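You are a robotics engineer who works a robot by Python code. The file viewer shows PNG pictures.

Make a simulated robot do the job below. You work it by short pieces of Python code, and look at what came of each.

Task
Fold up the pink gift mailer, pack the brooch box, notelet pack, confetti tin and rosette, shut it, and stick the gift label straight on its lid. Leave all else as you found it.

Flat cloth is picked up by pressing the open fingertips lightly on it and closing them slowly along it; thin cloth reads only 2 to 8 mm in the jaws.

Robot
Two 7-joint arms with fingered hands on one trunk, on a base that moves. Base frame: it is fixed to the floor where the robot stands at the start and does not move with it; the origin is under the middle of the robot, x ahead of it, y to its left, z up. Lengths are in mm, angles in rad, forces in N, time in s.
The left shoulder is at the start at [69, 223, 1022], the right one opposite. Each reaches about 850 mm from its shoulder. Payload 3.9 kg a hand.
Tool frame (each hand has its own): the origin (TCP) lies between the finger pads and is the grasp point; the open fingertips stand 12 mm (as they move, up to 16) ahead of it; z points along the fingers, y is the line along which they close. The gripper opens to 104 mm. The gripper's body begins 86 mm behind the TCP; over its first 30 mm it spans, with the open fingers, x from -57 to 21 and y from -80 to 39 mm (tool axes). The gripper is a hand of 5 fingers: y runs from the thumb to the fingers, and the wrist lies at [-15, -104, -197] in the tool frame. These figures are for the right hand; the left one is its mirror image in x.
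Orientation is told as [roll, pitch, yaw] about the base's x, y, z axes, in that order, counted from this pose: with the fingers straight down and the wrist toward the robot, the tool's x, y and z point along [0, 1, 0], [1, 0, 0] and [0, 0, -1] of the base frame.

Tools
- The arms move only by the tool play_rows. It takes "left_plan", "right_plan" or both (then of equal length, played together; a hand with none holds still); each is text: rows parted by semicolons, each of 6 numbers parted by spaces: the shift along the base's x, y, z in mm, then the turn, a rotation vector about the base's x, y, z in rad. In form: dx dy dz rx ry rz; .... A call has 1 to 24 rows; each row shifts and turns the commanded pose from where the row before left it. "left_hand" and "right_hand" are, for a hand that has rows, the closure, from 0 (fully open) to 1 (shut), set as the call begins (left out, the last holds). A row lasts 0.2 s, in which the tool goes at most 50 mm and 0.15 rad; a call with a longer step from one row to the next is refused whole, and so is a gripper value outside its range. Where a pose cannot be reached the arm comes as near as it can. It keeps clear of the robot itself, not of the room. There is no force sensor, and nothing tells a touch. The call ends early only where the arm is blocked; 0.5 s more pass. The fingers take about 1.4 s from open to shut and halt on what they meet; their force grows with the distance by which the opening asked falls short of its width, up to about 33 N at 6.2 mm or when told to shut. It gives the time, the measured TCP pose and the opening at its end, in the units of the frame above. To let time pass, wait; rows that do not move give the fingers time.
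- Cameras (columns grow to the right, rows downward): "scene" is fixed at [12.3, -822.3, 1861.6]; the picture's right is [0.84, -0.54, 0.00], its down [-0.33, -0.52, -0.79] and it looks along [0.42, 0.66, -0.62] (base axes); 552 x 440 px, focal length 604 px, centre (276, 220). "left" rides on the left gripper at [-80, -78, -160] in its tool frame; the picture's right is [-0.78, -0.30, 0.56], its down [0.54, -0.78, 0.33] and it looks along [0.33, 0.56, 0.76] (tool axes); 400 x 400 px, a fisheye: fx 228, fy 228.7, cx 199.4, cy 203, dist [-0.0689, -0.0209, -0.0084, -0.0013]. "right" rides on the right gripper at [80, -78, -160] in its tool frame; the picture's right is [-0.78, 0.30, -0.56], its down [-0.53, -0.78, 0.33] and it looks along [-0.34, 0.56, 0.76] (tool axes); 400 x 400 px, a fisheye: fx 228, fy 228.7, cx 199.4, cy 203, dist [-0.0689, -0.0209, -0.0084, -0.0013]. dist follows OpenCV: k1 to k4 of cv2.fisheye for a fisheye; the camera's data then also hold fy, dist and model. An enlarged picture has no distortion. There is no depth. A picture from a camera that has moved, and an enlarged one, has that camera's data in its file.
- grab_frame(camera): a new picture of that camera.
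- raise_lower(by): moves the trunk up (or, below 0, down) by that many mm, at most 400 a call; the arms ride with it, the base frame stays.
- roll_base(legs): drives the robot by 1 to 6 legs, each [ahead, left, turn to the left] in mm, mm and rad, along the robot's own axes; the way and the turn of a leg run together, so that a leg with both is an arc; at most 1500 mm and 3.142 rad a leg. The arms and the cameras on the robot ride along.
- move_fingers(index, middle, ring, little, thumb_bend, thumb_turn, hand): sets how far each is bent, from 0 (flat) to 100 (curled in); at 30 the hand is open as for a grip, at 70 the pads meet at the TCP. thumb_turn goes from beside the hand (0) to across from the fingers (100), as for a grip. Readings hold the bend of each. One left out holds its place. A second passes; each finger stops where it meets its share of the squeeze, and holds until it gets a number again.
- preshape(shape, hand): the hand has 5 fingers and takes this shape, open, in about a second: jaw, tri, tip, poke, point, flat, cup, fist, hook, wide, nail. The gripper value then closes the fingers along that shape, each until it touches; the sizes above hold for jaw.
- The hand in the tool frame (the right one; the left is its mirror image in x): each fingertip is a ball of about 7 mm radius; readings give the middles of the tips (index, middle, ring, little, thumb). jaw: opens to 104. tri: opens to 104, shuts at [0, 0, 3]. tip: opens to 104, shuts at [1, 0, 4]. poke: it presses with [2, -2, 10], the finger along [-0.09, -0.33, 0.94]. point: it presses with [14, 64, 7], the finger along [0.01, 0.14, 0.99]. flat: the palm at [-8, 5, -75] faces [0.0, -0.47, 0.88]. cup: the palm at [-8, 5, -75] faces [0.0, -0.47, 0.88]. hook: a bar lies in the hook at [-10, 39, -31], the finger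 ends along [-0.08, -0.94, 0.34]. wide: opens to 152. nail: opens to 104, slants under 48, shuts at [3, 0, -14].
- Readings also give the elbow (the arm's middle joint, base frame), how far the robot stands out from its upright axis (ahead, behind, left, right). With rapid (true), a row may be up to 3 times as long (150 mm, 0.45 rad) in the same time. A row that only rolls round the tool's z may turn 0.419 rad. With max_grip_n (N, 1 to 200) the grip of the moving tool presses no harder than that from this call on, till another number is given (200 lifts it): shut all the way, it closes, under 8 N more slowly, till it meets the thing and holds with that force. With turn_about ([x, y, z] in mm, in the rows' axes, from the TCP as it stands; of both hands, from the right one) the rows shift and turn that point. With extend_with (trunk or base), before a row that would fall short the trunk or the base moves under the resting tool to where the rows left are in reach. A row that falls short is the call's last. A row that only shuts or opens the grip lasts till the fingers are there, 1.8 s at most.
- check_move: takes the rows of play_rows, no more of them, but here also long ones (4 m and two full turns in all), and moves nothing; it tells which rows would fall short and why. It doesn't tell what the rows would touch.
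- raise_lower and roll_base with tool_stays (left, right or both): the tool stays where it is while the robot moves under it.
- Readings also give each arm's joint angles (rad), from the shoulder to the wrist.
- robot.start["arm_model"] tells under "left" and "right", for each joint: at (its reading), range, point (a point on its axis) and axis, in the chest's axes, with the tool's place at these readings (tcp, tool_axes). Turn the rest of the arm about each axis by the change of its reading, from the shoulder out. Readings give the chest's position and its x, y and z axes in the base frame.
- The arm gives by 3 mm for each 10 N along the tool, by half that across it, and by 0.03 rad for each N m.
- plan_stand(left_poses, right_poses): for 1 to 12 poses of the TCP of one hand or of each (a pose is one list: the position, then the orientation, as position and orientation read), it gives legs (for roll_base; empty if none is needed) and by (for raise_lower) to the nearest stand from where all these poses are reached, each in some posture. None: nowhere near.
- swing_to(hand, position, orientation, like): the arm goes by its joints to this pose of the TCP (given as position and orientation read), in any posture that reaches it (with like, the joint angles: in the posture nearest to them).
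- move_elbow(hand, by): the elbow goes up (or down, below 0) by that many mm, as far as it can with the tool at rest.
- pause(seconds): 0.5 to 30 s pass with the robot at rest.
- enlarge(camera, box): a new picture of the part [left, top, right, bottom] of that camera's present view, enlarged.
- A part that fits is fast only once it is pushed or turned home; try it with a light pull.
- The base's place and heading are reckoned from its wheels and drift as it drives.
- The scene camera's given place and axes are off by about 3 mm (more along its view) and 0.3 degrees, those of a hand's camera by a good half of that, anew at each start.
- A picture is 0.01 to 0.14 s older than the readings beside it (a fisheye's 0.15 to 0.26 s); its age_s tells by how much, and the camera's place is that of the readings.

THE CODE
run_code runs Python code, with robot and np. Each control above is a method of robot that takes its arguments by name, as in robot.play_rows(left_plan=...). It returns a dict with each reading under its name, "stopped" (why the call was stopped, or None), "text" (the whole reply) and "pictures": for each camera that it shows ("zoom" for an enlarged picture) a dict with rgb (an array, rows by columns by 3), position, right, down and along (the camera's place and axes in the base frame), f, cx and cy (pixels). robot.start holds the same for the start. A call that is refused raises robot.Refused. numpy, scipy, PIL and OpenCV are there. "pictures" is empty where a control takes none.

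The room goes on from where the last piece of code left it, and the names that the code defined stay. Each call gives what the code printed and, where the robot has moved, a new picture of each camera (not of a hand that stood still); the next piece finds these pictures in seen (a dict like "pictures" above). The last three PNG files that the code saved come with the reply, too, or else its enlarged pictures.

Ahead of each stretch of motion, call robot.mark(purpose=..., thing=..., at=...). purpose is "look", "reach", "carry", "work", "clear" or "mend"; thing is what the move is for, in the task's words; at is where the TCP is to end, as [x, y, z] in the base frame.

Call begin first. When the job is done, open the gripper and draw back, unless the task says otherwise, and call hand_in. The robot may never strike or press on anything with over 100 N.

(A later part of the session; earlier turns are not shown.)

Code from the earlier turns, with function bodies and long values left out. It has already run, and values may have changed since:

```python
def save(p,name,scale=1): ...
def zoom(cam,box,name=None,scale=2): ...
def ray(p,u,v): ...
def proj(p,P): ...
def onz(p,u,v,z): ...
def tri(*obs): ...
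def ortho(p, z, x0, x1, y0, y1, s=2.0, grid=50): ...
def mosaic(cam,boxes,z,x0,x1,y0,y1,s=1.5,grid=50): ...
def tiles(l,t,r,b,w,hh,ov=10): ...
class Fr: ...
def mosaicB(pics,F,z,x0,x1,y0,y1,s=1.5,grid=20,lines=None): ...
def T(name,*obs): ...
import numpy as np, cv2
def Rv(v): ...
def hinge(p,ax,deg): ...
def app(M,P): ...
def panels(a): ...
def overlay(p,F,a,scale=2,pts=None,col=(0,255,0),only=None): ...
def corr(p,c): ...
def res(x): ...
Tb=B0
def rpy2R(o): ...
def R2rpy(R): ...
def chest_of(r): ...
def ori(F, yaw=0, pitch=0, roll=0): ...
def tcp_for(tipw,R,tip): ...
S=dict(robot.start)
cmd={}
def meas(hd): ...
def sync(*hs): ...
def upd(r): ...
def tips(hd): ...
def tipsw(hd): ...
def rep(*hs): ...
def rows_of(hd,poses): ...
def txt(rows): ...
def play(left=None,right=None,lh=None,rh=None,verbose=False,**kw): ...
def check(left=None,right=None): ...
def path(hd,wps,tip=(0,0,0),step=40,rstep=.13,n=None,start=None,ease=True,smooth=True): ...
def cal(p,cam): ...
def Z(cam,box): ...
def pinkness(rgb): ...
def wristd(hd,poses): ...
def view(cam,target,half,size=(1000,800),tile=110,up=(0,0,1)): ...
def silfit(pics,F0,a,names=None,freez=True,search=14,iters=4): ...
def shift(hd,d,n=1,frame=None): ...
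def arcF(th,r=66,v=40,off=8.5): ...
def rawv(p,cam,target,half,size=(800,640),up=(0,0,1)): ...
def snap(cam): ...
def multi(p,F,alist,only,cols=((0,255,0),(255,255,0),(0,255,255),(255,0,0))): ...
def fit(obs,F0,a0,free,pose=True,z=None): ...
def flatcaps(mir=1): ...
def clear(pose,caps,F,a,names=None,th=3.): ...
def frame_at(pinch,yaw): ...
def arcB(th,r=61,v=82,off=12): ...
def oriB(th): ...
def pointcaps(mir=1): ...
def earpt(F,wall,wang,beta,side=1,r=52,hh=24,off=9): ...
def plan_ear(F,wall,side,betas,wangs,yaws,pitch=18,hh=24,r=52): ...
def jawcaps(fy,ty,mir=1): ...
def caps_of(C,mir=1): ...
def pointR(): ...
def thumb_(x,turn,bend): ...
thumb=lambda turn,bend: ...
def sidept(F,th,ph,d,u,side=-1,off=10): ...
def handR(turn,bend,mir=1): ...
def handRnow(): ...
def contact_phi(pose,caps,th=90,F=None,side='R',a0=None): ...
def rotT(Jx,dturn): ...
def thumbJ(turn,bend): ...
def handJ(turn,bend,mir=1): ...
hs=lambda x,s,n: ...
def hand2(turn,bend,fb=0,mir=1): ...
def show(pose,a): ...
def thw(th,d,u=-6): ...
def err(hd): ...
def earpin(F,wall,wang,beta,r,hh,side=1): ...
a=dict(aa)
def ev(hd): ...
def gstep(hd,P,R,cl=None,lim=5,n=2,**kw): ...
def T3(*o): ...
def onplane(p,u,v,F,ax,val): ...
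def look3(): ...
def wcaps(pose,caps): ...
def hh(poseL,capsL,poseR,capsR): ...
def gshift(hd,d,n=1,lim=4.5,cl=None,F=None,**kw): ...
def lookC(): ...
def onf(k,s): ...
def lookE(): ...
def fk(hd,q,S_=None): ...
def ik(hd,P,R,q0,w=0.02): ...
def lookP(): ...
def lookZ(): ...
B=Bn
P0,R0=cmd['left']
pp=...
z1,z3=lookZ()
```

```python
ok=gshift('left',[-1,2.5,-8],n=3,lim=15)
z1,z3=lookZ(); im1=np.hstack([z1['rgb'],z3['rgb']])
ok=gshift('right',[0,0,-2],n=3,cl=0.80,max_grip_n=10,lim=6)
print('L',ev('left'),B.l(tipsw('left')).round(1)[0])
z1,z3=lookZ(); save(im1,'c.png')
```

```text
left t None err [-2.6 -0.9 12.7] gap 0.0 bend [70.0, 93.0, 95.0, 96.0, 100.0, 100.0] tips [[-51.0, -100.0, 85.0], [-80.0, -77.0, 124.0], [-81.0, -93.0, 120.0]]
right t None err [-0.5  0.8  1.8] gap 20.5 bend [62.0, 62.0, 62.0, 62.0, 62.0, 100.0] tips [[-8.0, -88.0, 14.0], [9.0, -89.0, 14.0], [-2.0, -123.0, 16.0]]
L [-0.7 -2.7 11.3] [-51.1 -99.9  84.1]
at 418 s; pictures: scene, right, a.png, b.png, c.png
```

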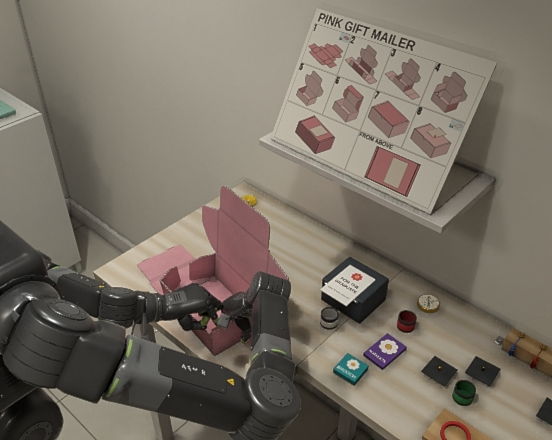

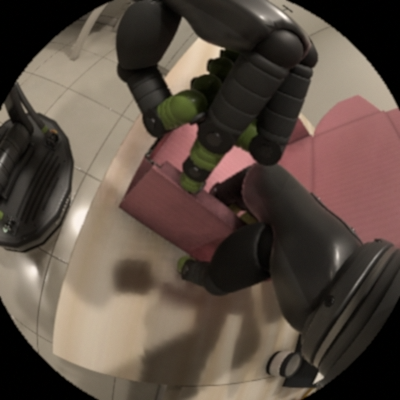

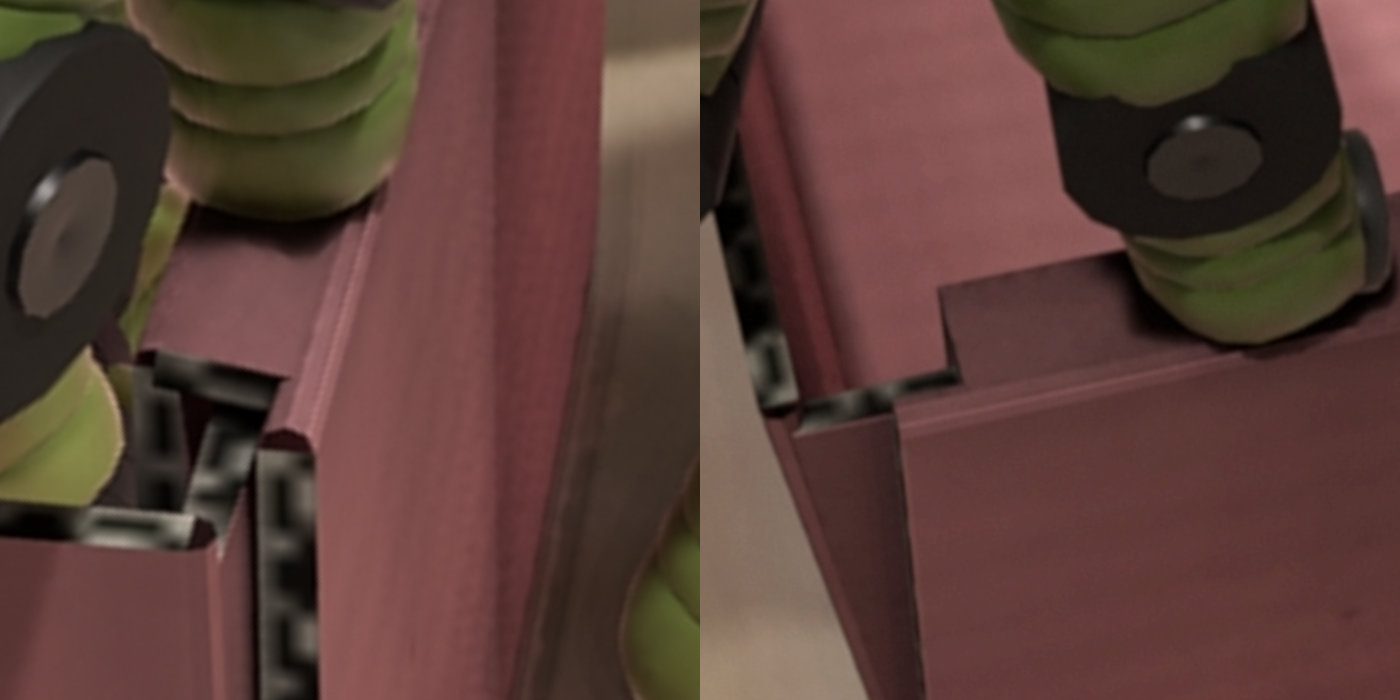

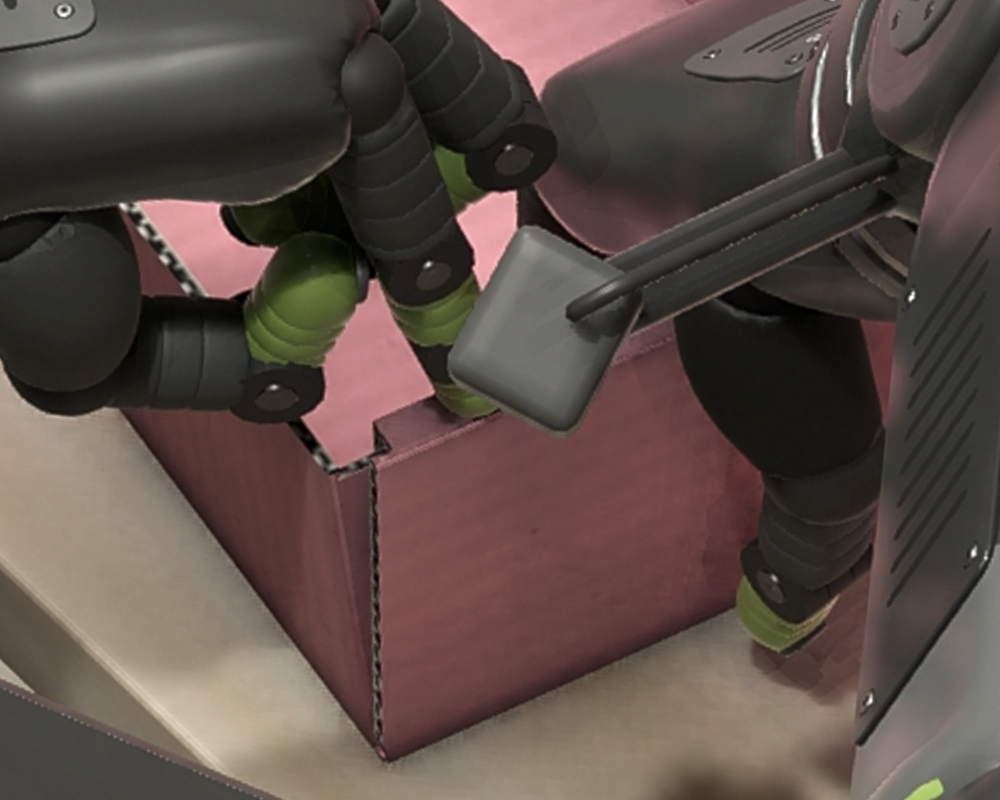

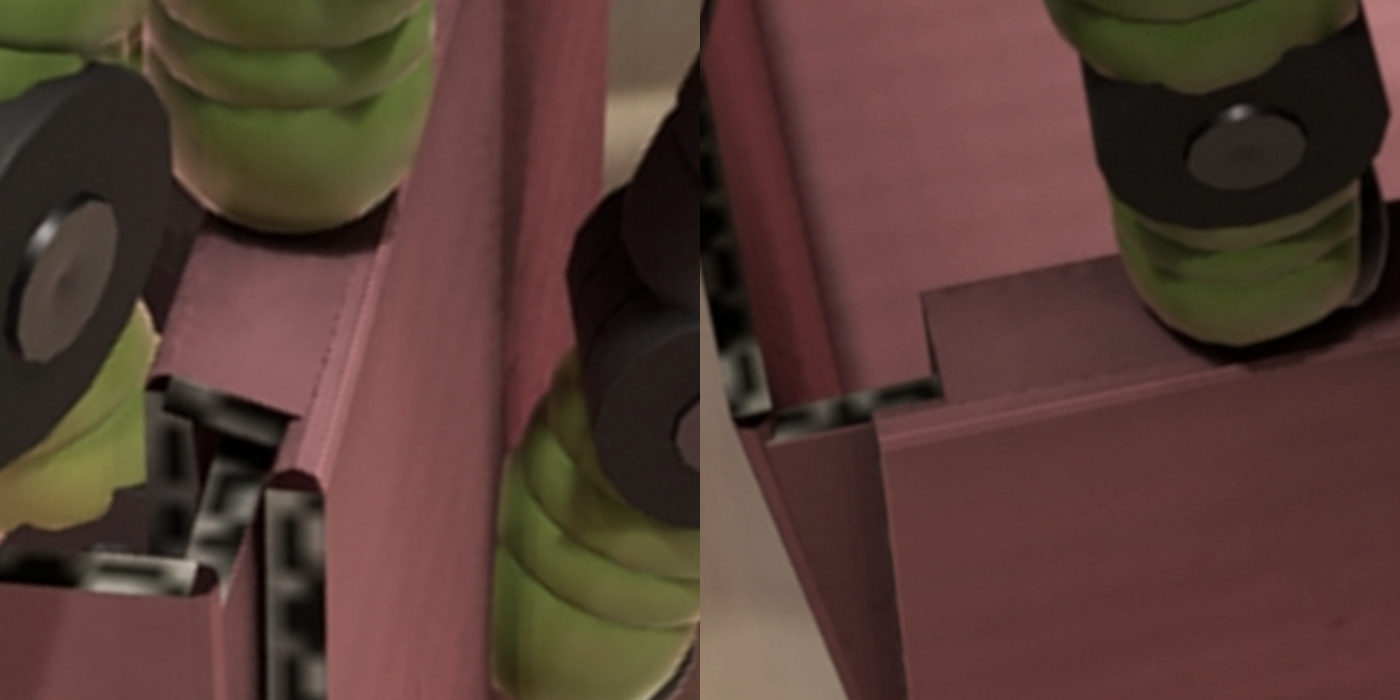

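```python
robot.mark(purpose="clear",thing="pink gift mailer, right side wall",at=(cmd['left'][0]+[0,0,28]).round().tolist())
P0,R0=cmd['left']
pp=[(P0+B.R@np.array([0,-1,z]),R0) for z in (4,8,13,20,28)]
r=play(left=pp); print(ev('left'),B.l(tipsw('left')).round(1)[0]); print('R',B.l(tipsw('right')).round(0).tolist())
z1,z3=lookZ()
v1=view('scene',B.w([0,0,100]),240,size=(1200,1000)); save(v1['rgb'],'c.png')
```

```text
[0.8 0.9 1.1] [-51.7 -97.  101.5]
R [[-7.0, -87.0, 13.0], [10.0, -89.0, 14.0], [27.0, -87.0, 18.0], [41.0, -85.0, 31.0], [-1.0, -123.0, 16.0]]
at 419 s; pictures: scene, left, a.png, b.png, c.png
```

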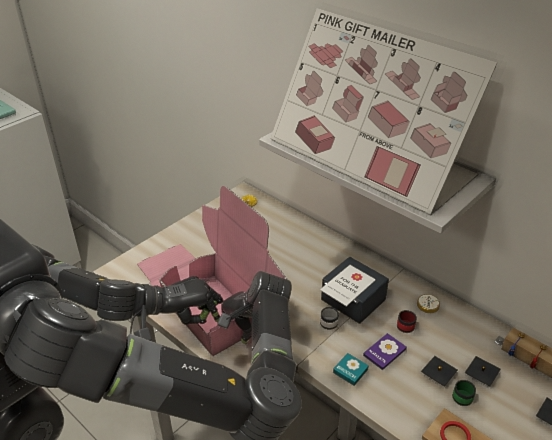

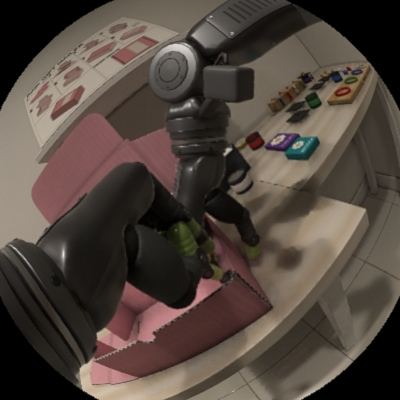

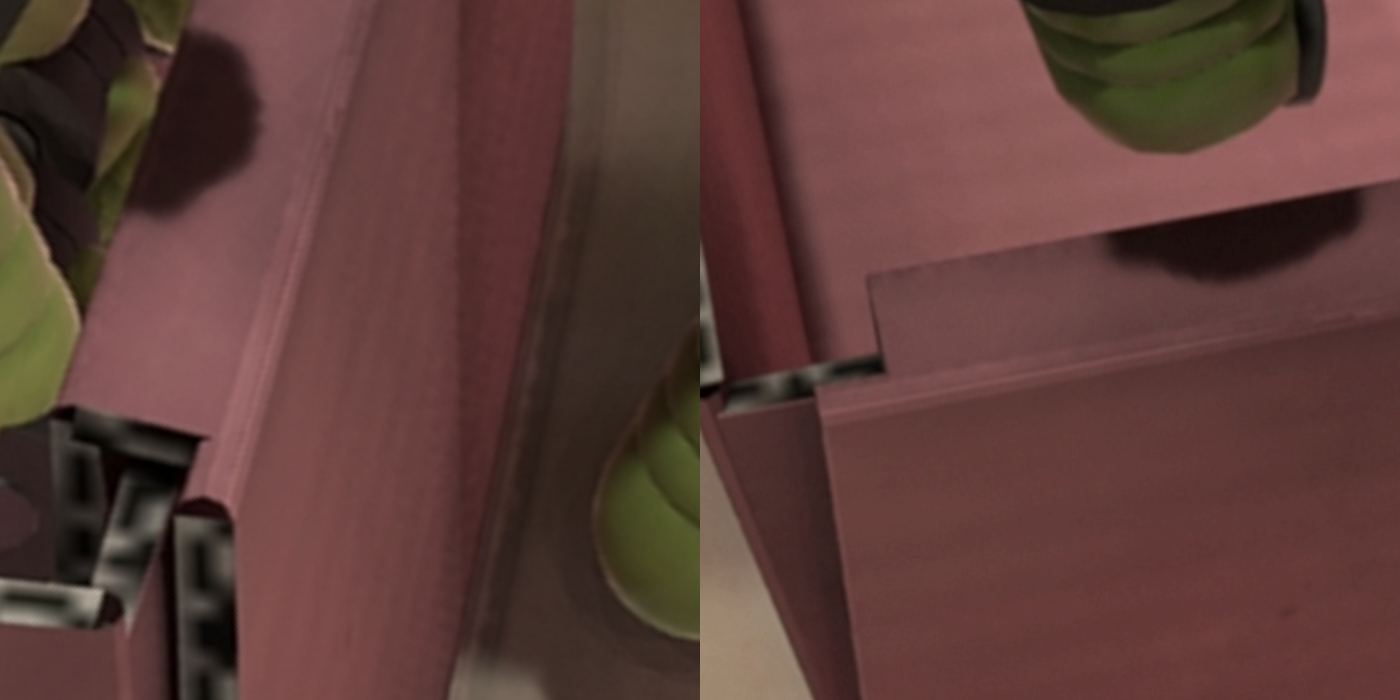

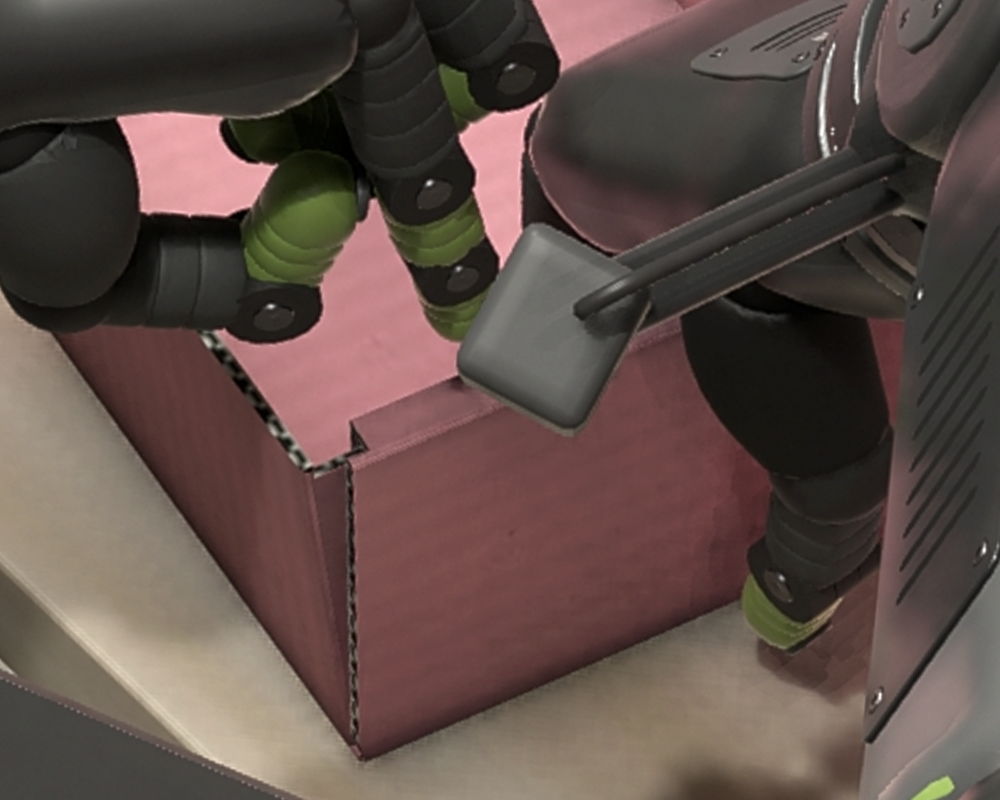

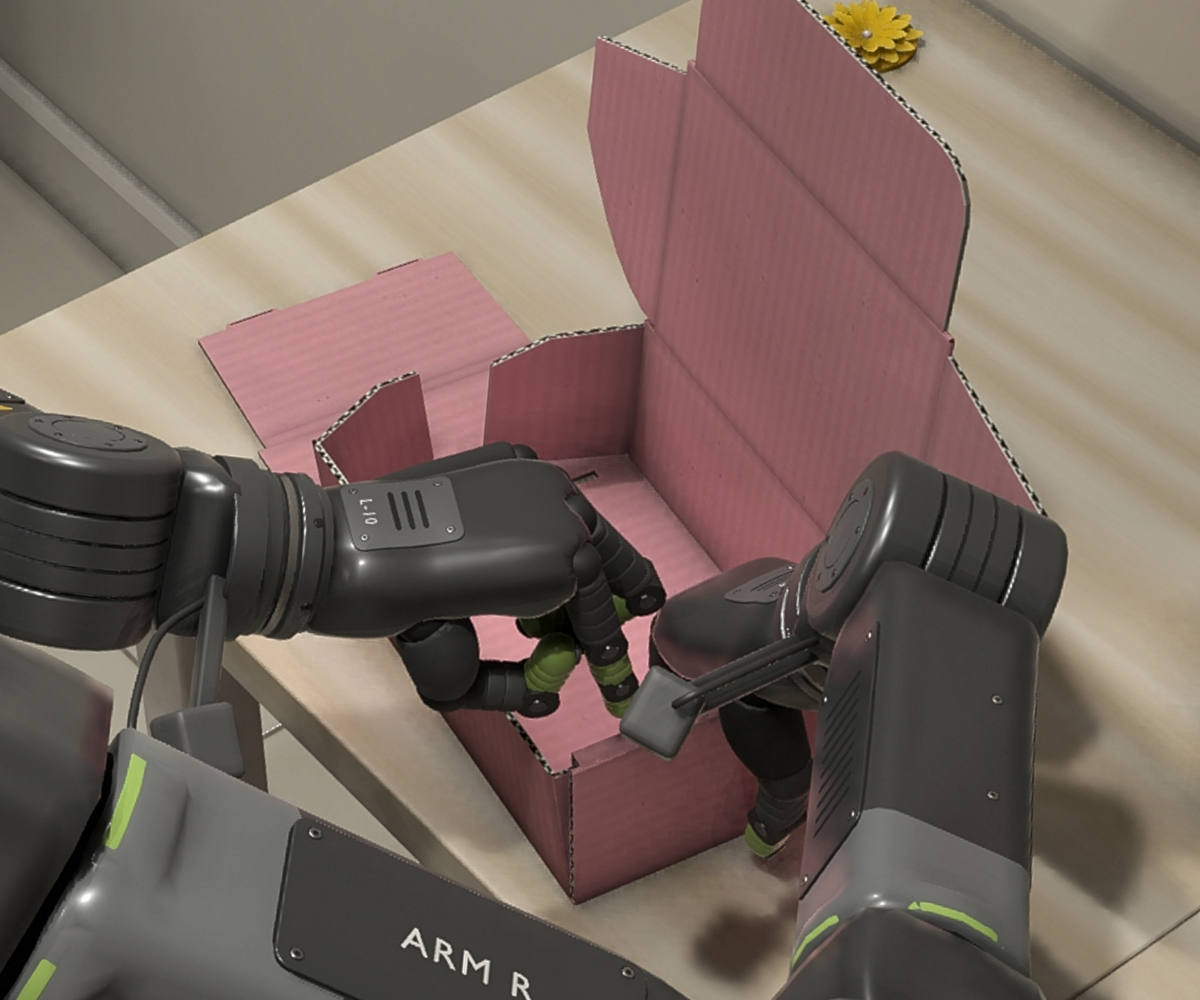

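```python
v3=view('right',B.w([-40,-108,30]),90); save(v3['rgb'],'a.png')
v2=view('left',B.w([-60,-105,30]),90); save(v2['rgb'],'b.png')
ve=view('scene',Tb.w([-150,180,0]),190); save(overlay(ve,B,a,1,pts=[Tb.w([-152,v,-2.5]) for v in (0,100,200,250,306)]+[Tb.w([u,306,-2.5]) for u in (-100,0)],only=['none']),'c.png')
```

```text
at 419 s; pictures: a.png, b.png, c.png
```

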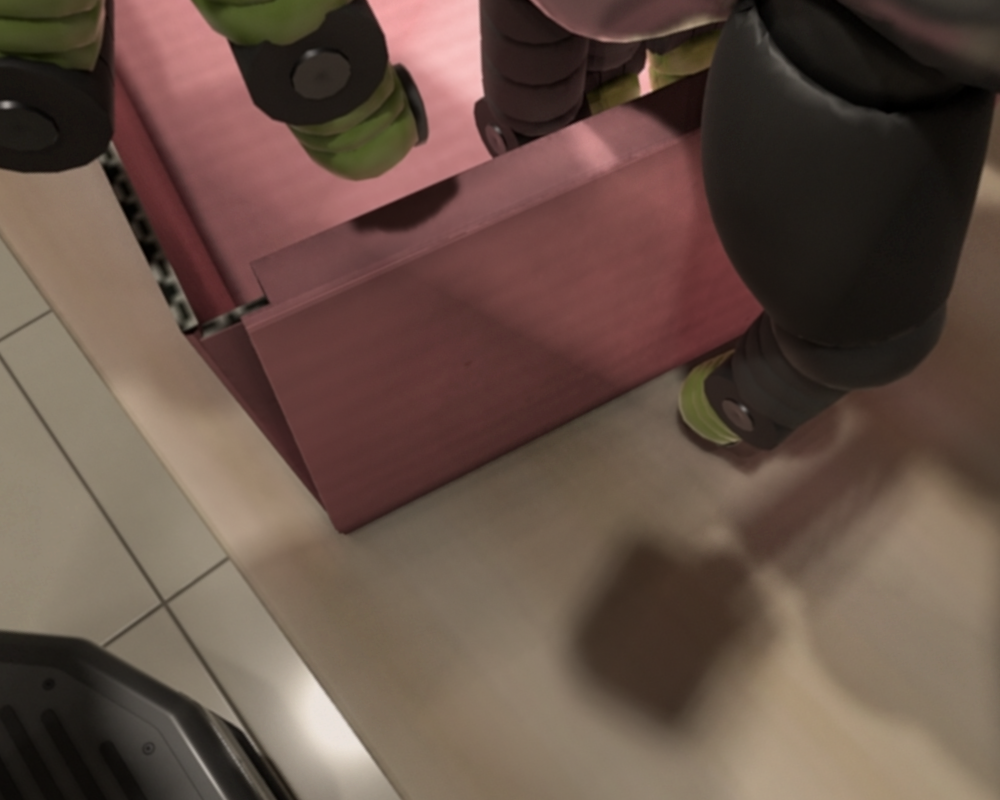

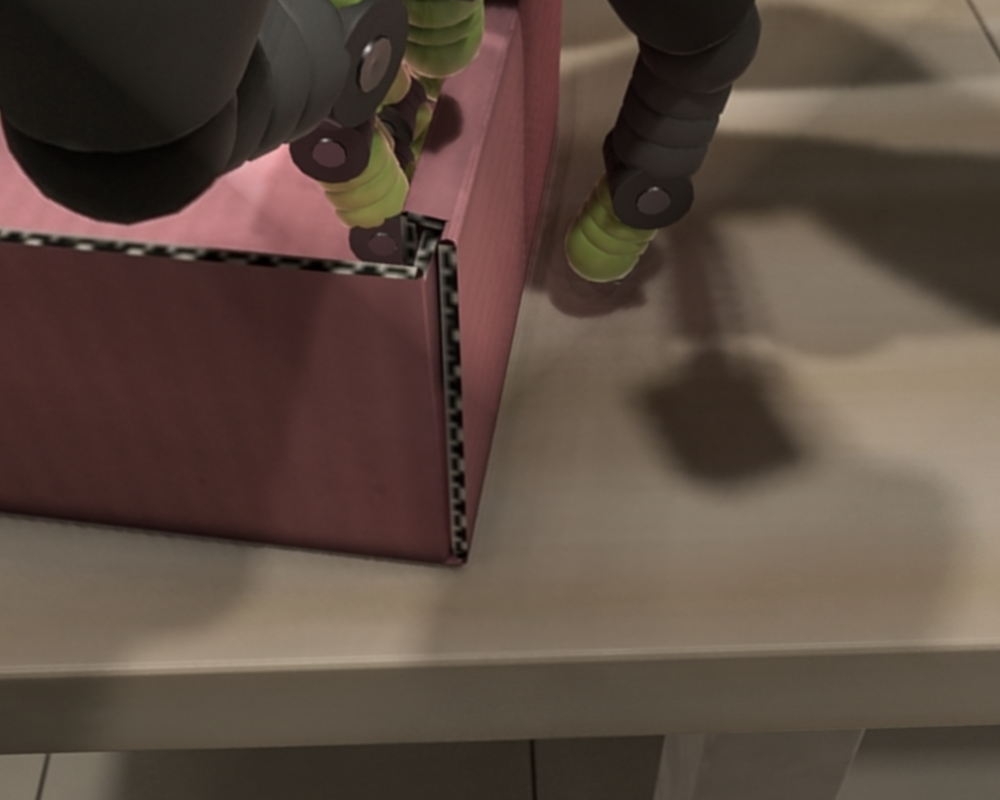

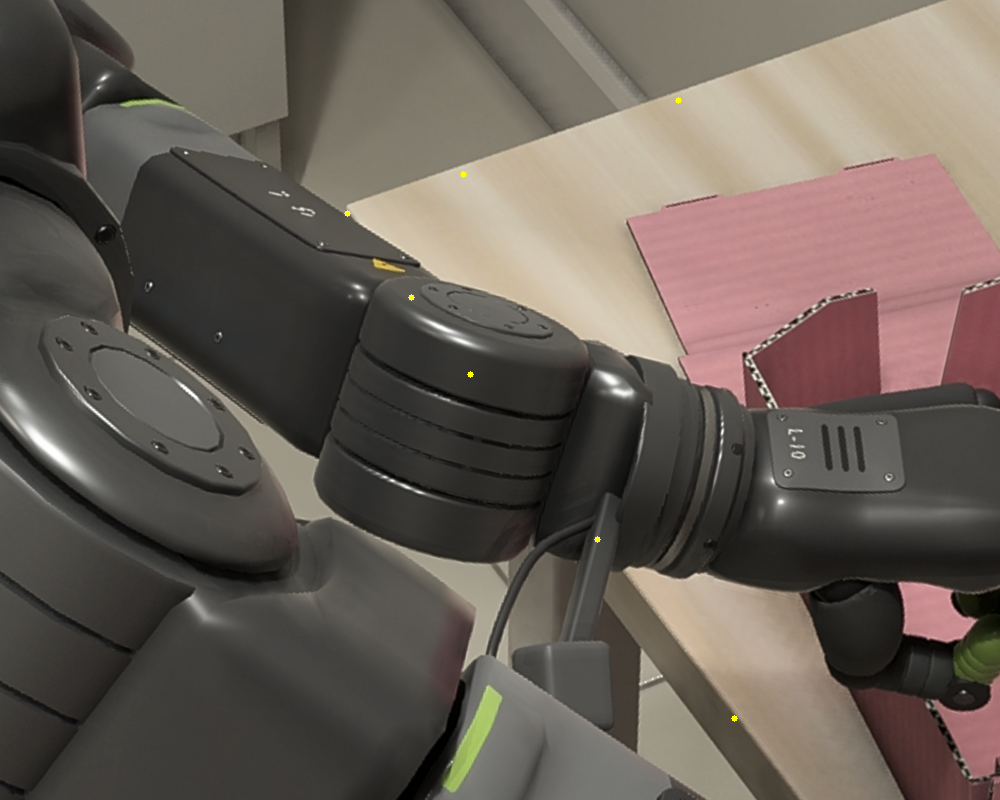

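```python
print('edge',onplane(v2,10,672,Tb,2,-3.5),onplane(v2,990,650,Tb,2,-3.5),onplane(v3,10,240,Tb,2,-3.5),onplane(v3,400,795,Tb,2,-3.5),onplane(ve,612,590,Tb,2,-2.5),onplane(ve,790,795,Tb,2,-2.5),onplane(ve,350,205,Tb,2,-2.5))
obs=[(v1,(630,453),'base',2),(v1,(315,443),'front',2),(v1,(452,252),'iL',2),(v1,(198,342),'iL',11),(v1,(260,454),'sL',3),(v3,(343,530),'base',0),(v1,(575,902),'base',0),(v3,(193,333),'front',8),(v2,(462,561),'base',0),(v2,(420,272),'front',8),
(v1,(695,63),'lid',2),(v1,(949,333),'lid',3),(v1,(648,321),'back',2),(v1,(491,366),'ebL',3),(v1,(417,374),'efL',3)]
Bn,aa=fit(obs,B,dict(a),['front','back','lid','efL','ebL'],z=783)
B=Bn; a.update(aa); a['iR']=180; print(B.l(cmd['right'][0]),B.l(tipsw('right')).round(1).tolist())
def FrT(u,v,yaw): o=Tb.w([u,v,0]); return Fr(o[0],o[1],Tb.a+np.radians(yaw),783)
B2=FrT(-45,0,24)
pn=panels(a); print(Tb.l(B2.w(pn['base'])).round().tolist(),Tb.l(B2.w(pn['iL'][[2,11]])).round().tolist(),Tb.l(B2.w(pn['wR'])).round().tolist())
gR=np.array([-2,-104,19.])
pR=path('right',[(B.w(gR),ori(B,90,1))],n=3,ease=False)
pR2=path('right',[(B2.w(gR),ori(B2,90,1))],step=25,rstep=.07,start=pR[-1]); print(len(pR2),wristd('right',pR2))
r=check(right=pR+pR2)
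RE=ori(B2,-90,20); 
pL=path('left',[(Tb.w([-125,-70,125]),None),(Tb.w([-160,60,135]),ori(Tb,-45,-10)),(B2.w([-15,215,135]),RE)],step=45,rstep=.14); print(len(pL),wristd('left',pL))
r=check(left=pL)
```

```text
edge [-148.7  -39.8   -3.5] [-150.5 -218.    -3.5] [-149.4  -11.    -3.5] [-151.5 -171.6   -3.5] [-159.7   75.    -2.5] [-152.9  -39.5   -2.5] [-148.9  310.4   -2.5]
fit T [-40.8 -30.4   1. ] yaw -10.24 {'front': 84.2, 'back': 84.4, 'ebL': 74.8, 'efL': 64.4, 'lid': -0.7, 'efR': 89.0, 'ebR': 89.0, 'sR': 90.0, 'iR': 168.0, 'sL': 0.3, 'iL': 0.0} res mm [1.1 1.2 0.6 0.5 0.3 1.7 0.3 1.4 1.8 3.  1.9 4.1 1.  0.5 0.4]
[   1.4 -108.2   17. ] [[-5.7, -90.1, 13.4], [11.4, -91.2, 14.1], [28.6, -88.4, 18.2], [42.7, -85.5, 31.2], [2.3, -125.9, 16.0]]
[[-67.0, -127.0, 1.0], [64.0, -69.0, 1.0], [-23.0, 127.0, 1.0], [-154.0, 69.0, 1.0]] [[-94.0, 272.0, 2.0], [-215.0, 218.0, 2.0]] [[67.0, -57.0, 81.0], [74.0, -72.0, 85.0], [81.0, -85.0, 95.0], [91.0, -102.0, 115.0], [100.0, -116.0, 137.0], [105.0, -114.0, 186.0], [80.0, -52.0, 211.0]]
10 [477, 489, 501, 513, 524, 536, 548, 560, 572, 577]
every row is in reach
right fingertips at the last pose, as now bent (base frame): [[459.0, 61.0, 799.0], [473.0, 71.0, 799.0], [486.0, 82.0, 803.0], [496.0, 93.0, 816.0], [487.0, 36.0, 801.0]]
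11 [369, 333, 302, 281, 272, 277, 288, 302, 319, 339, 349]
every row is in reach
left fingertips at the last pose, as now bent (base frame): [[261.0, 289.0, 915.0], [278.0, 285.0, 963.0], [291.0, 296.0, 972.0], [302.0, 303.0, 979.0], [266.0, 277.0, 957.0]]
at 419 s; pictures: scene
```

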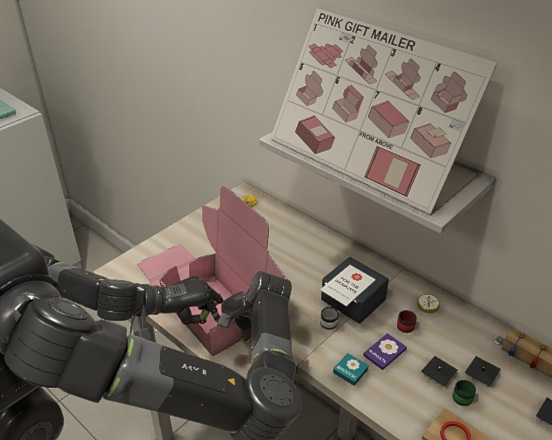

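```python
robot.mark(purpose="carry",thing="pink gift mailer, turn left flap over the table edge",at=B2.w(gR).round().tolist())
gR=np.array([0,-104.5,19.])
pR=path('right',[(B.w(gR),ori(B,90,1))],n=4,ease=False)
pR2=path('right',[(B2.w(gR),ori(B2,90,1))],step=25,rstep=.07,start=pR[-1])
RE=ori(B2,-90,20,-8)
pL=path('left',[(Tb.w([-125,-70,125]),None),(Tb.w([-160,60,138]),ori(Tb,-45,-10)),(B2.w([-25,262,118]),RE)],n=len(pR)+len(pR2))
r=check(left=pL,right=pR+pR2)
if 'every row' in r['text']:
    r=play(left=pL,right=pR+pR2,rh=1.0,max_grip_n=200)
    r=upd(robot.preshape(shape='flat',hand='left'))
rep('left','right')
v1=view('scene',B2.w([0,40,80]),250,size=(1200,1000)); save(overlay(v1,B2,a,1),'a.png')
v2=view('left',B2.w([0,-100,25]),95,size=(1200,800)); save(v2['rgb'],'b.png')
```

```text
every row is in reach
left fingertips at the last pose, as now bent (base frame): [[224.0, 318.0, 898.0], [246.0, 319.0, 945.0], [259.0, 330.0, 951.0], [271.0, 338.0, 956.0], [233.0, 310.0, 941.0]]
right fingertips at the last pose, as now bent (base frame): [[461.0, 61.0, 799.0], [475.0, 71.0, 799.0], [488.0, 83.0, 803.0], [498.0, 94.0, 816.0], [489.0, 37.0, 800.0]]
left TCP(T) [-173.6  228.2  118.1] err [ 0.8 -0.9 -0.9] rot mrad [-5.8  2.4  1. ] gap 96.2 q [1.1, 1.1, -1.33, 2.07, 1.5, -1.24, -0.22] elbow [-337.2  506.9  360.5]
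    tips(T) [[-144.4, 134.9, 108.7], [-125.9, 142.5, 95.5], [-111.1, 159.5, 96.5], [-95.3, 187.1, 112.7], [-181.0, 151.2, 149.8]] bend [1.0, 6.0, 9.0, 18.0, 34.0, 19.0]
right TCP(T) [ -0.8 -96.2  20.2] err [ 1.7 -0.8  0.2] rot mrad [-0.4 -7.8 -7.6] gap 5.8 q [1.03, 0.37, -1.17, 0.97, 1.68, -1.37, -1.56] elbow [-214.  -318.5  275.1]
    tips(T) [[-9.2, -89.6, 17.4], [5.7, -85.8, 17.0], [22.1, -84.3, 22.0], [35.8, -72.2, 33.5], [-0.4, -104.5, 17.7]] bend [69.0, 70.0, 72.0, 71.0, 67.0, 100.0]
at 424 s; pictures: scene, right, left, a.png, b.png
```

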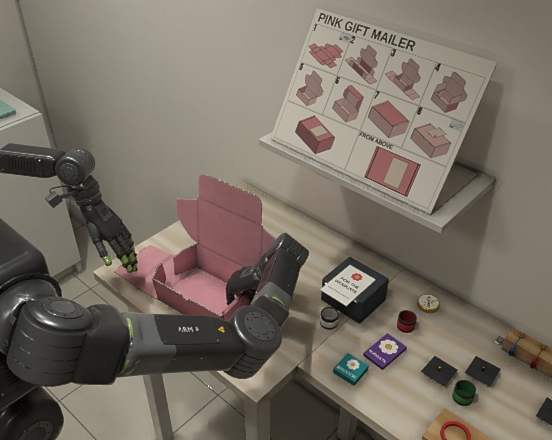

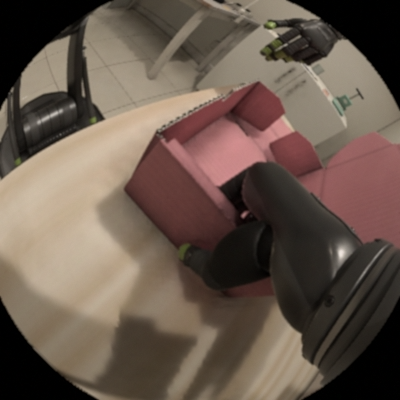

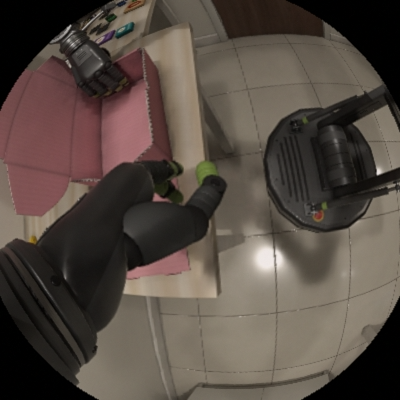

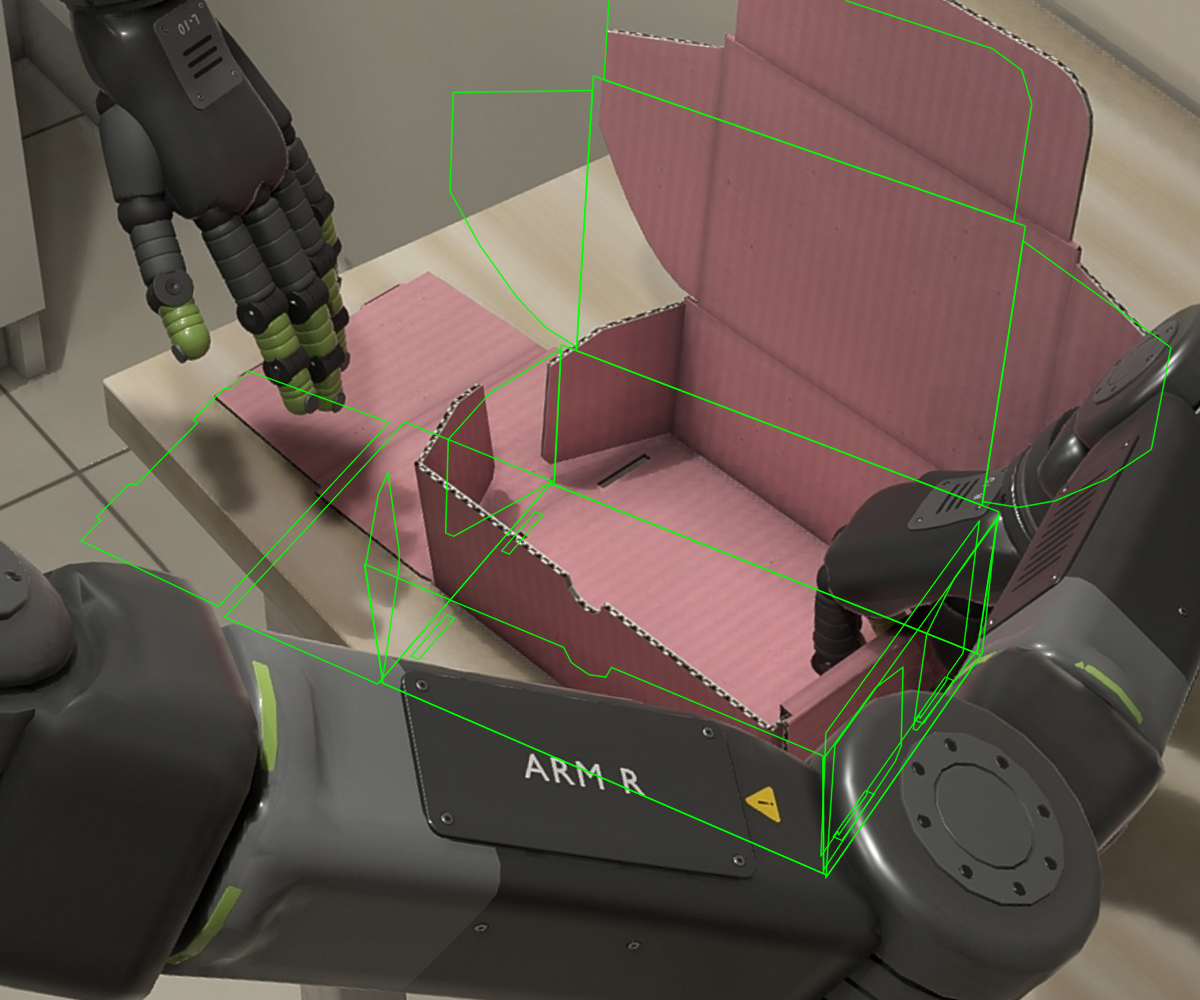

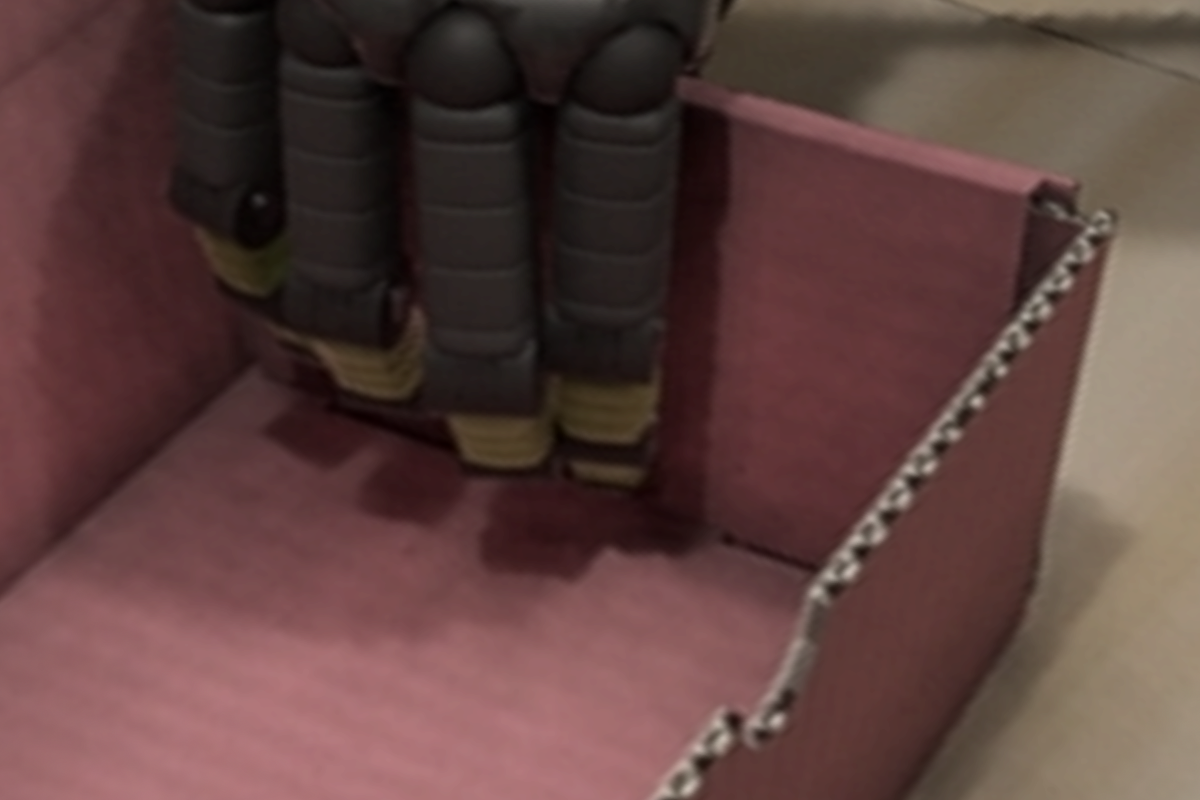

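```python
obs=[(v1,(673,435),'base',2),(v1,(419,464),'front',2),(v1,(429,272),'iL',2),(v1,(214,397),'iL',11),(v1,(316,494),'sL',3),(v1,(778,728),'front',8),(v2,(1103,217),'front',8),(v2,(255,365),'base',1),
(v1,(729,36),'lid',2),(v1,(1076,243),'lid',3),(v1,(689,298),'back',2),(v1,(548,365),'ebL',3),(v1,(544,455),'ebL',2),(v1,(482,385),'efL',3),(v1,(494,472),'efL',2)]
Bn,aa=fit(obs,FrT(-15,5,7),dict(a),['front','back','lid','efL','ebL'],z=783)
B=Bn; a.update(aa); print(B.l(cmd['right'][0]),B.l(tipsw('right')).round(1).tolist())
save(overlay(v1,B,a,1),'a.png')
print(S['left_bend'],tips('left').round(1))
```

```text
fit T [-16.2   7.    1. ] yaw 7.54 {'front': 85.2, 'back': 84.5, 'ebL': 73.7, 'efL': 64.0, 'lid': -0.0, 'efR': 89.0, 'ebR': 89.0, 'sR': 90.0, 'iR': 180.0, 'sL': 0.3, 'iL': 0.0} res mm [2.1 1.3 0.6 0.7 0.6 0.5 0.8 2.1 0.6 5.3 1.2 0.8 0.7 0.6 2.3]
[   0.1 -103.4   19. ] [[-5.7, -96.7, 16.4], [9.5, -94.9, 16.0], [26.0, -95.6, 21.0], [41.1, -85.4, 32.5], [1.0, -112.7, 16.7]]
[1.0, 6.0, 9.0, 18.0, 34.0, 19.0] [[ -9.9  95.1 -22.5]
 [ 11.8  99.1 -13.1]
 [ 31.9  88.9 -13.6]
 [ 55.   64.5 -25.8]
 [-42.3  54.6 -47.1]]
at 424 s; pictures: a.png
```

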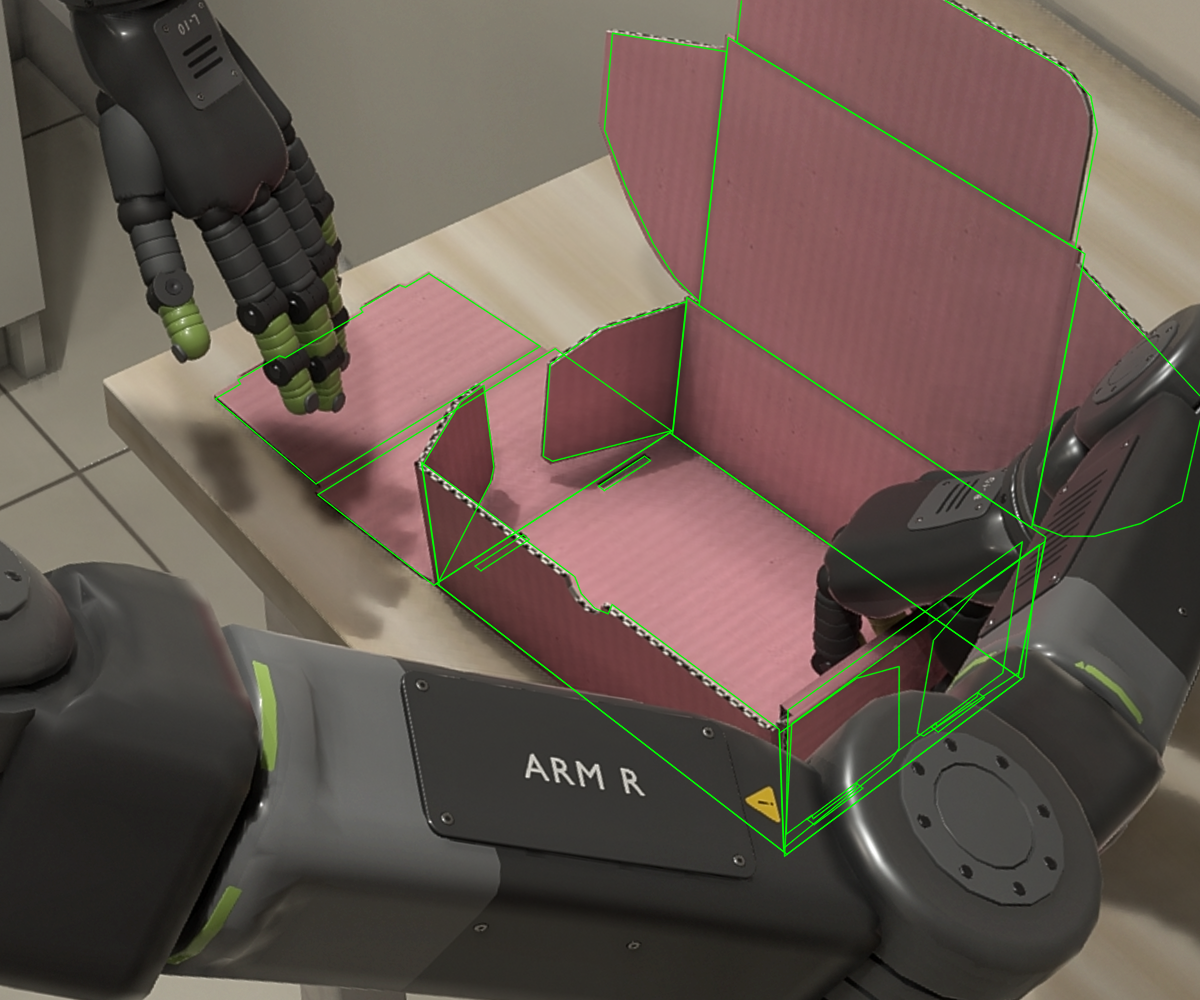

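```python
robot.mark(purpose="work",thing="pink gift mailer, left ears",at=B.w([-23,154,60]).round().tolist())
TLF=np.array([[-11.9,95.7,-24.8],[11.7,106.4,-20.5],[32.6,98.5,-23.8],[55.2,75.3,-36.6],[-41.3,55.7,-46.9]])
RE=ori(B,-90,20,-8)
Pa=tcp_for(B.w([-35,166,53]),RE,TLF[0]); Pb=tcp_for(B.w([-35,58,53]),RE,TLF[0])
print(B.l(Pb+TLF@RE.T).round().tolist(),B.l(Pb))
p1=path('left',[(Pa+B.R@np.array([-25,6,45]),RE),(Pa,RE),(Pb,RE)],step=28)
fc=flatcaps() if callable(flatcaps) else flatcaps
print(len(p1),[min(v[0] for k,v in clear(p,fc,B,a,['front','back','lid','wL','sL']).items() if k!='table') for p in p1],[clear(p,fc,B,a,['efL'])['efL'] for p in p1[:6]])
r=check(left=p1)
if 'every row' in r['text']: r=play(left=p1)
print(ev('left'),B.l(tipsw('left')).round().tolist(),ev('right'))
v1=view('scene',B.w([0,70,60]),150); save(v1['rgb'],'a.png')
v3=view('right',B.w([0,80,50]),110); save(v3['rgb'],'b.png')
```

```text
[[-35.0, 58.0, 53.0], [-13.0, 49.0, 42.0], [9.0, 56.0, 45.0], [34.0, 73.0, 62.0], [-59.0, 88.0, 91.0]] [-21.9 156.4  60.7]
10 [39, 52, 61, 62, 41, 32, 33, 33, 17, 13] [(37, 3), (36, 3), (35, 3), (28, 3), (18, 3), (13, 3)]
every row is in reach
left fingertips at the last pose, as now bent (base frame): [[383.0, 188.0, 834.0], [402.0, 196.0, 821.0], [418.0, 212.0, 823.0], [435.0, 237.0, 839.0], [347.0, 204.0, 875.0]]
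[ 0.3 -1.7  0.1] [[-34.0, 56.0, 53.0], [-13.0, 49.0, 42.0], [9.0, 56.0, 46.0], [34.0, 71.0, 61.0], [-58.0, 86.0, 92.0]] [ 1.6 -1.2  0.1]
at 427 s; pictures: scene, left, a.png, b.png
```

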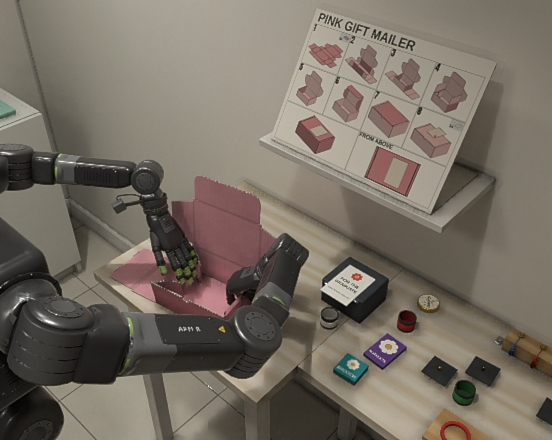

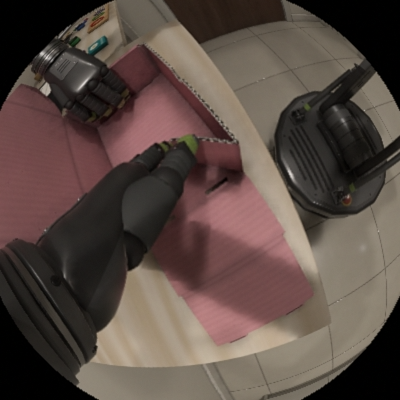

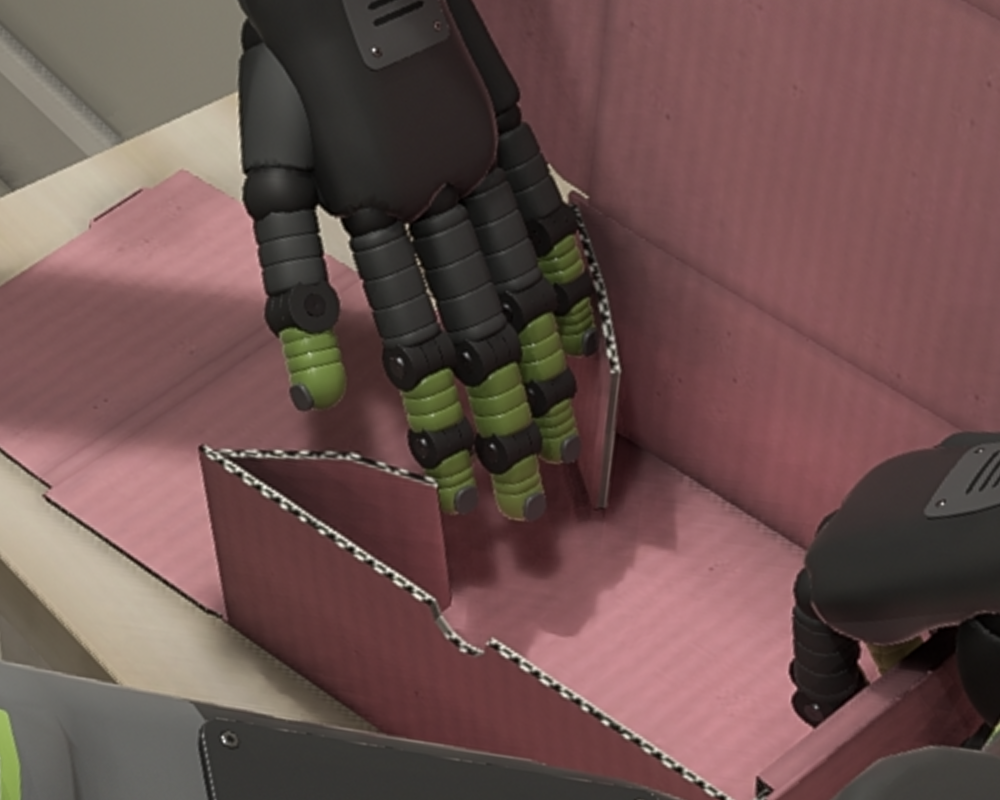

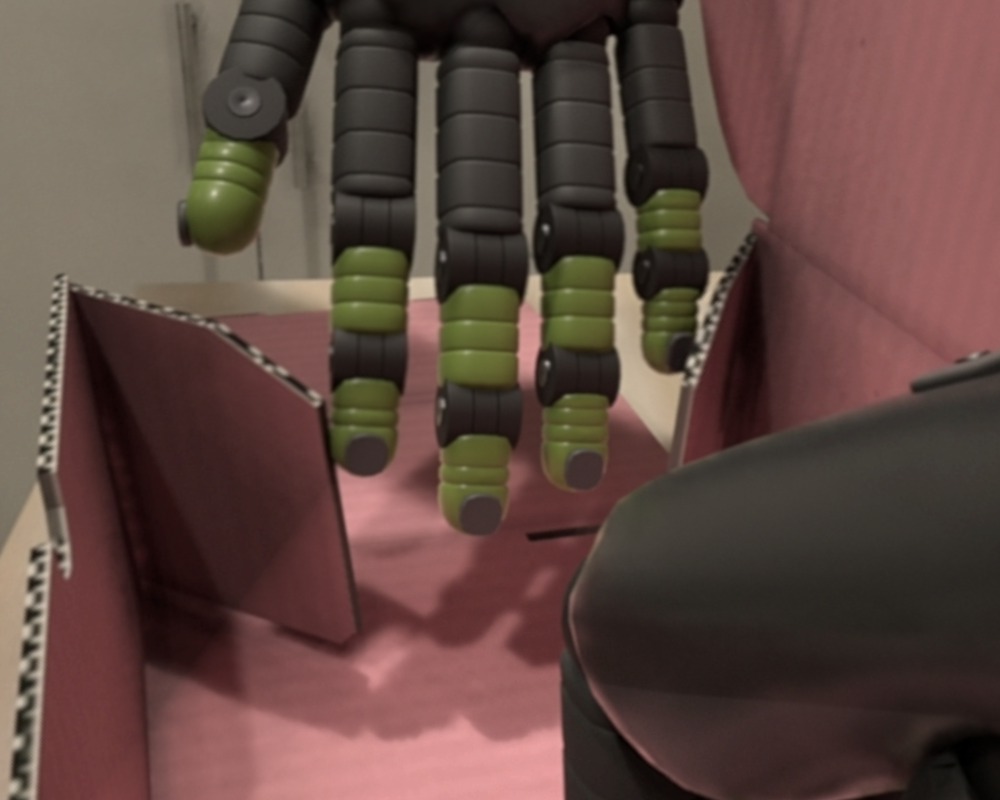

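```python
robot.mark(purpose="carry",thing="pink gift mailer, turn left flap over the table edge",at=B2.w([-25,160,60]).round().tolist())
piv=B.w([0,-104,0]); P0,R0=cmd['left']; P1=P0+B.R@np.array([0,4,0])
pp=[]
for s in (0.08,0.25,0.45,0.65,0.85,1.0):
    Q=Rv([0,0,np.radians(17.5*s)]); pp.append((piv+Q@(P0+(P1-P0)*min(1,3*s)-piv),Q@R0))
r=check(left=pp)
if 'every row' in r['text']: r=play(left=pp)
print(ev('left'),ev('right'),S['right_bend'])
v1=view('scene',B2.w([0,60,70]),230,size=(1200,1000)); save(overlay(v1,B2,dict(a,efL=145,ebL=125),1),'a.png')
```

```text
every row is in reach
left fingertips at the last pose, as now bent (base frame): [[345.0, 154.0, 836.0], [365.0, 162.0, 825.0], [377.0, 182.0, 829.0], [386.0, 211.0, 844.0], [307.0, 162.0, 874.0]]
[ 1.6 -1.6  0.2] [0.7 0.2 0.8] [71.0, 70.0, 70.0, 70.0, 66.0, 100.0]
at 429 s; pictures: scene, left, a.png
```

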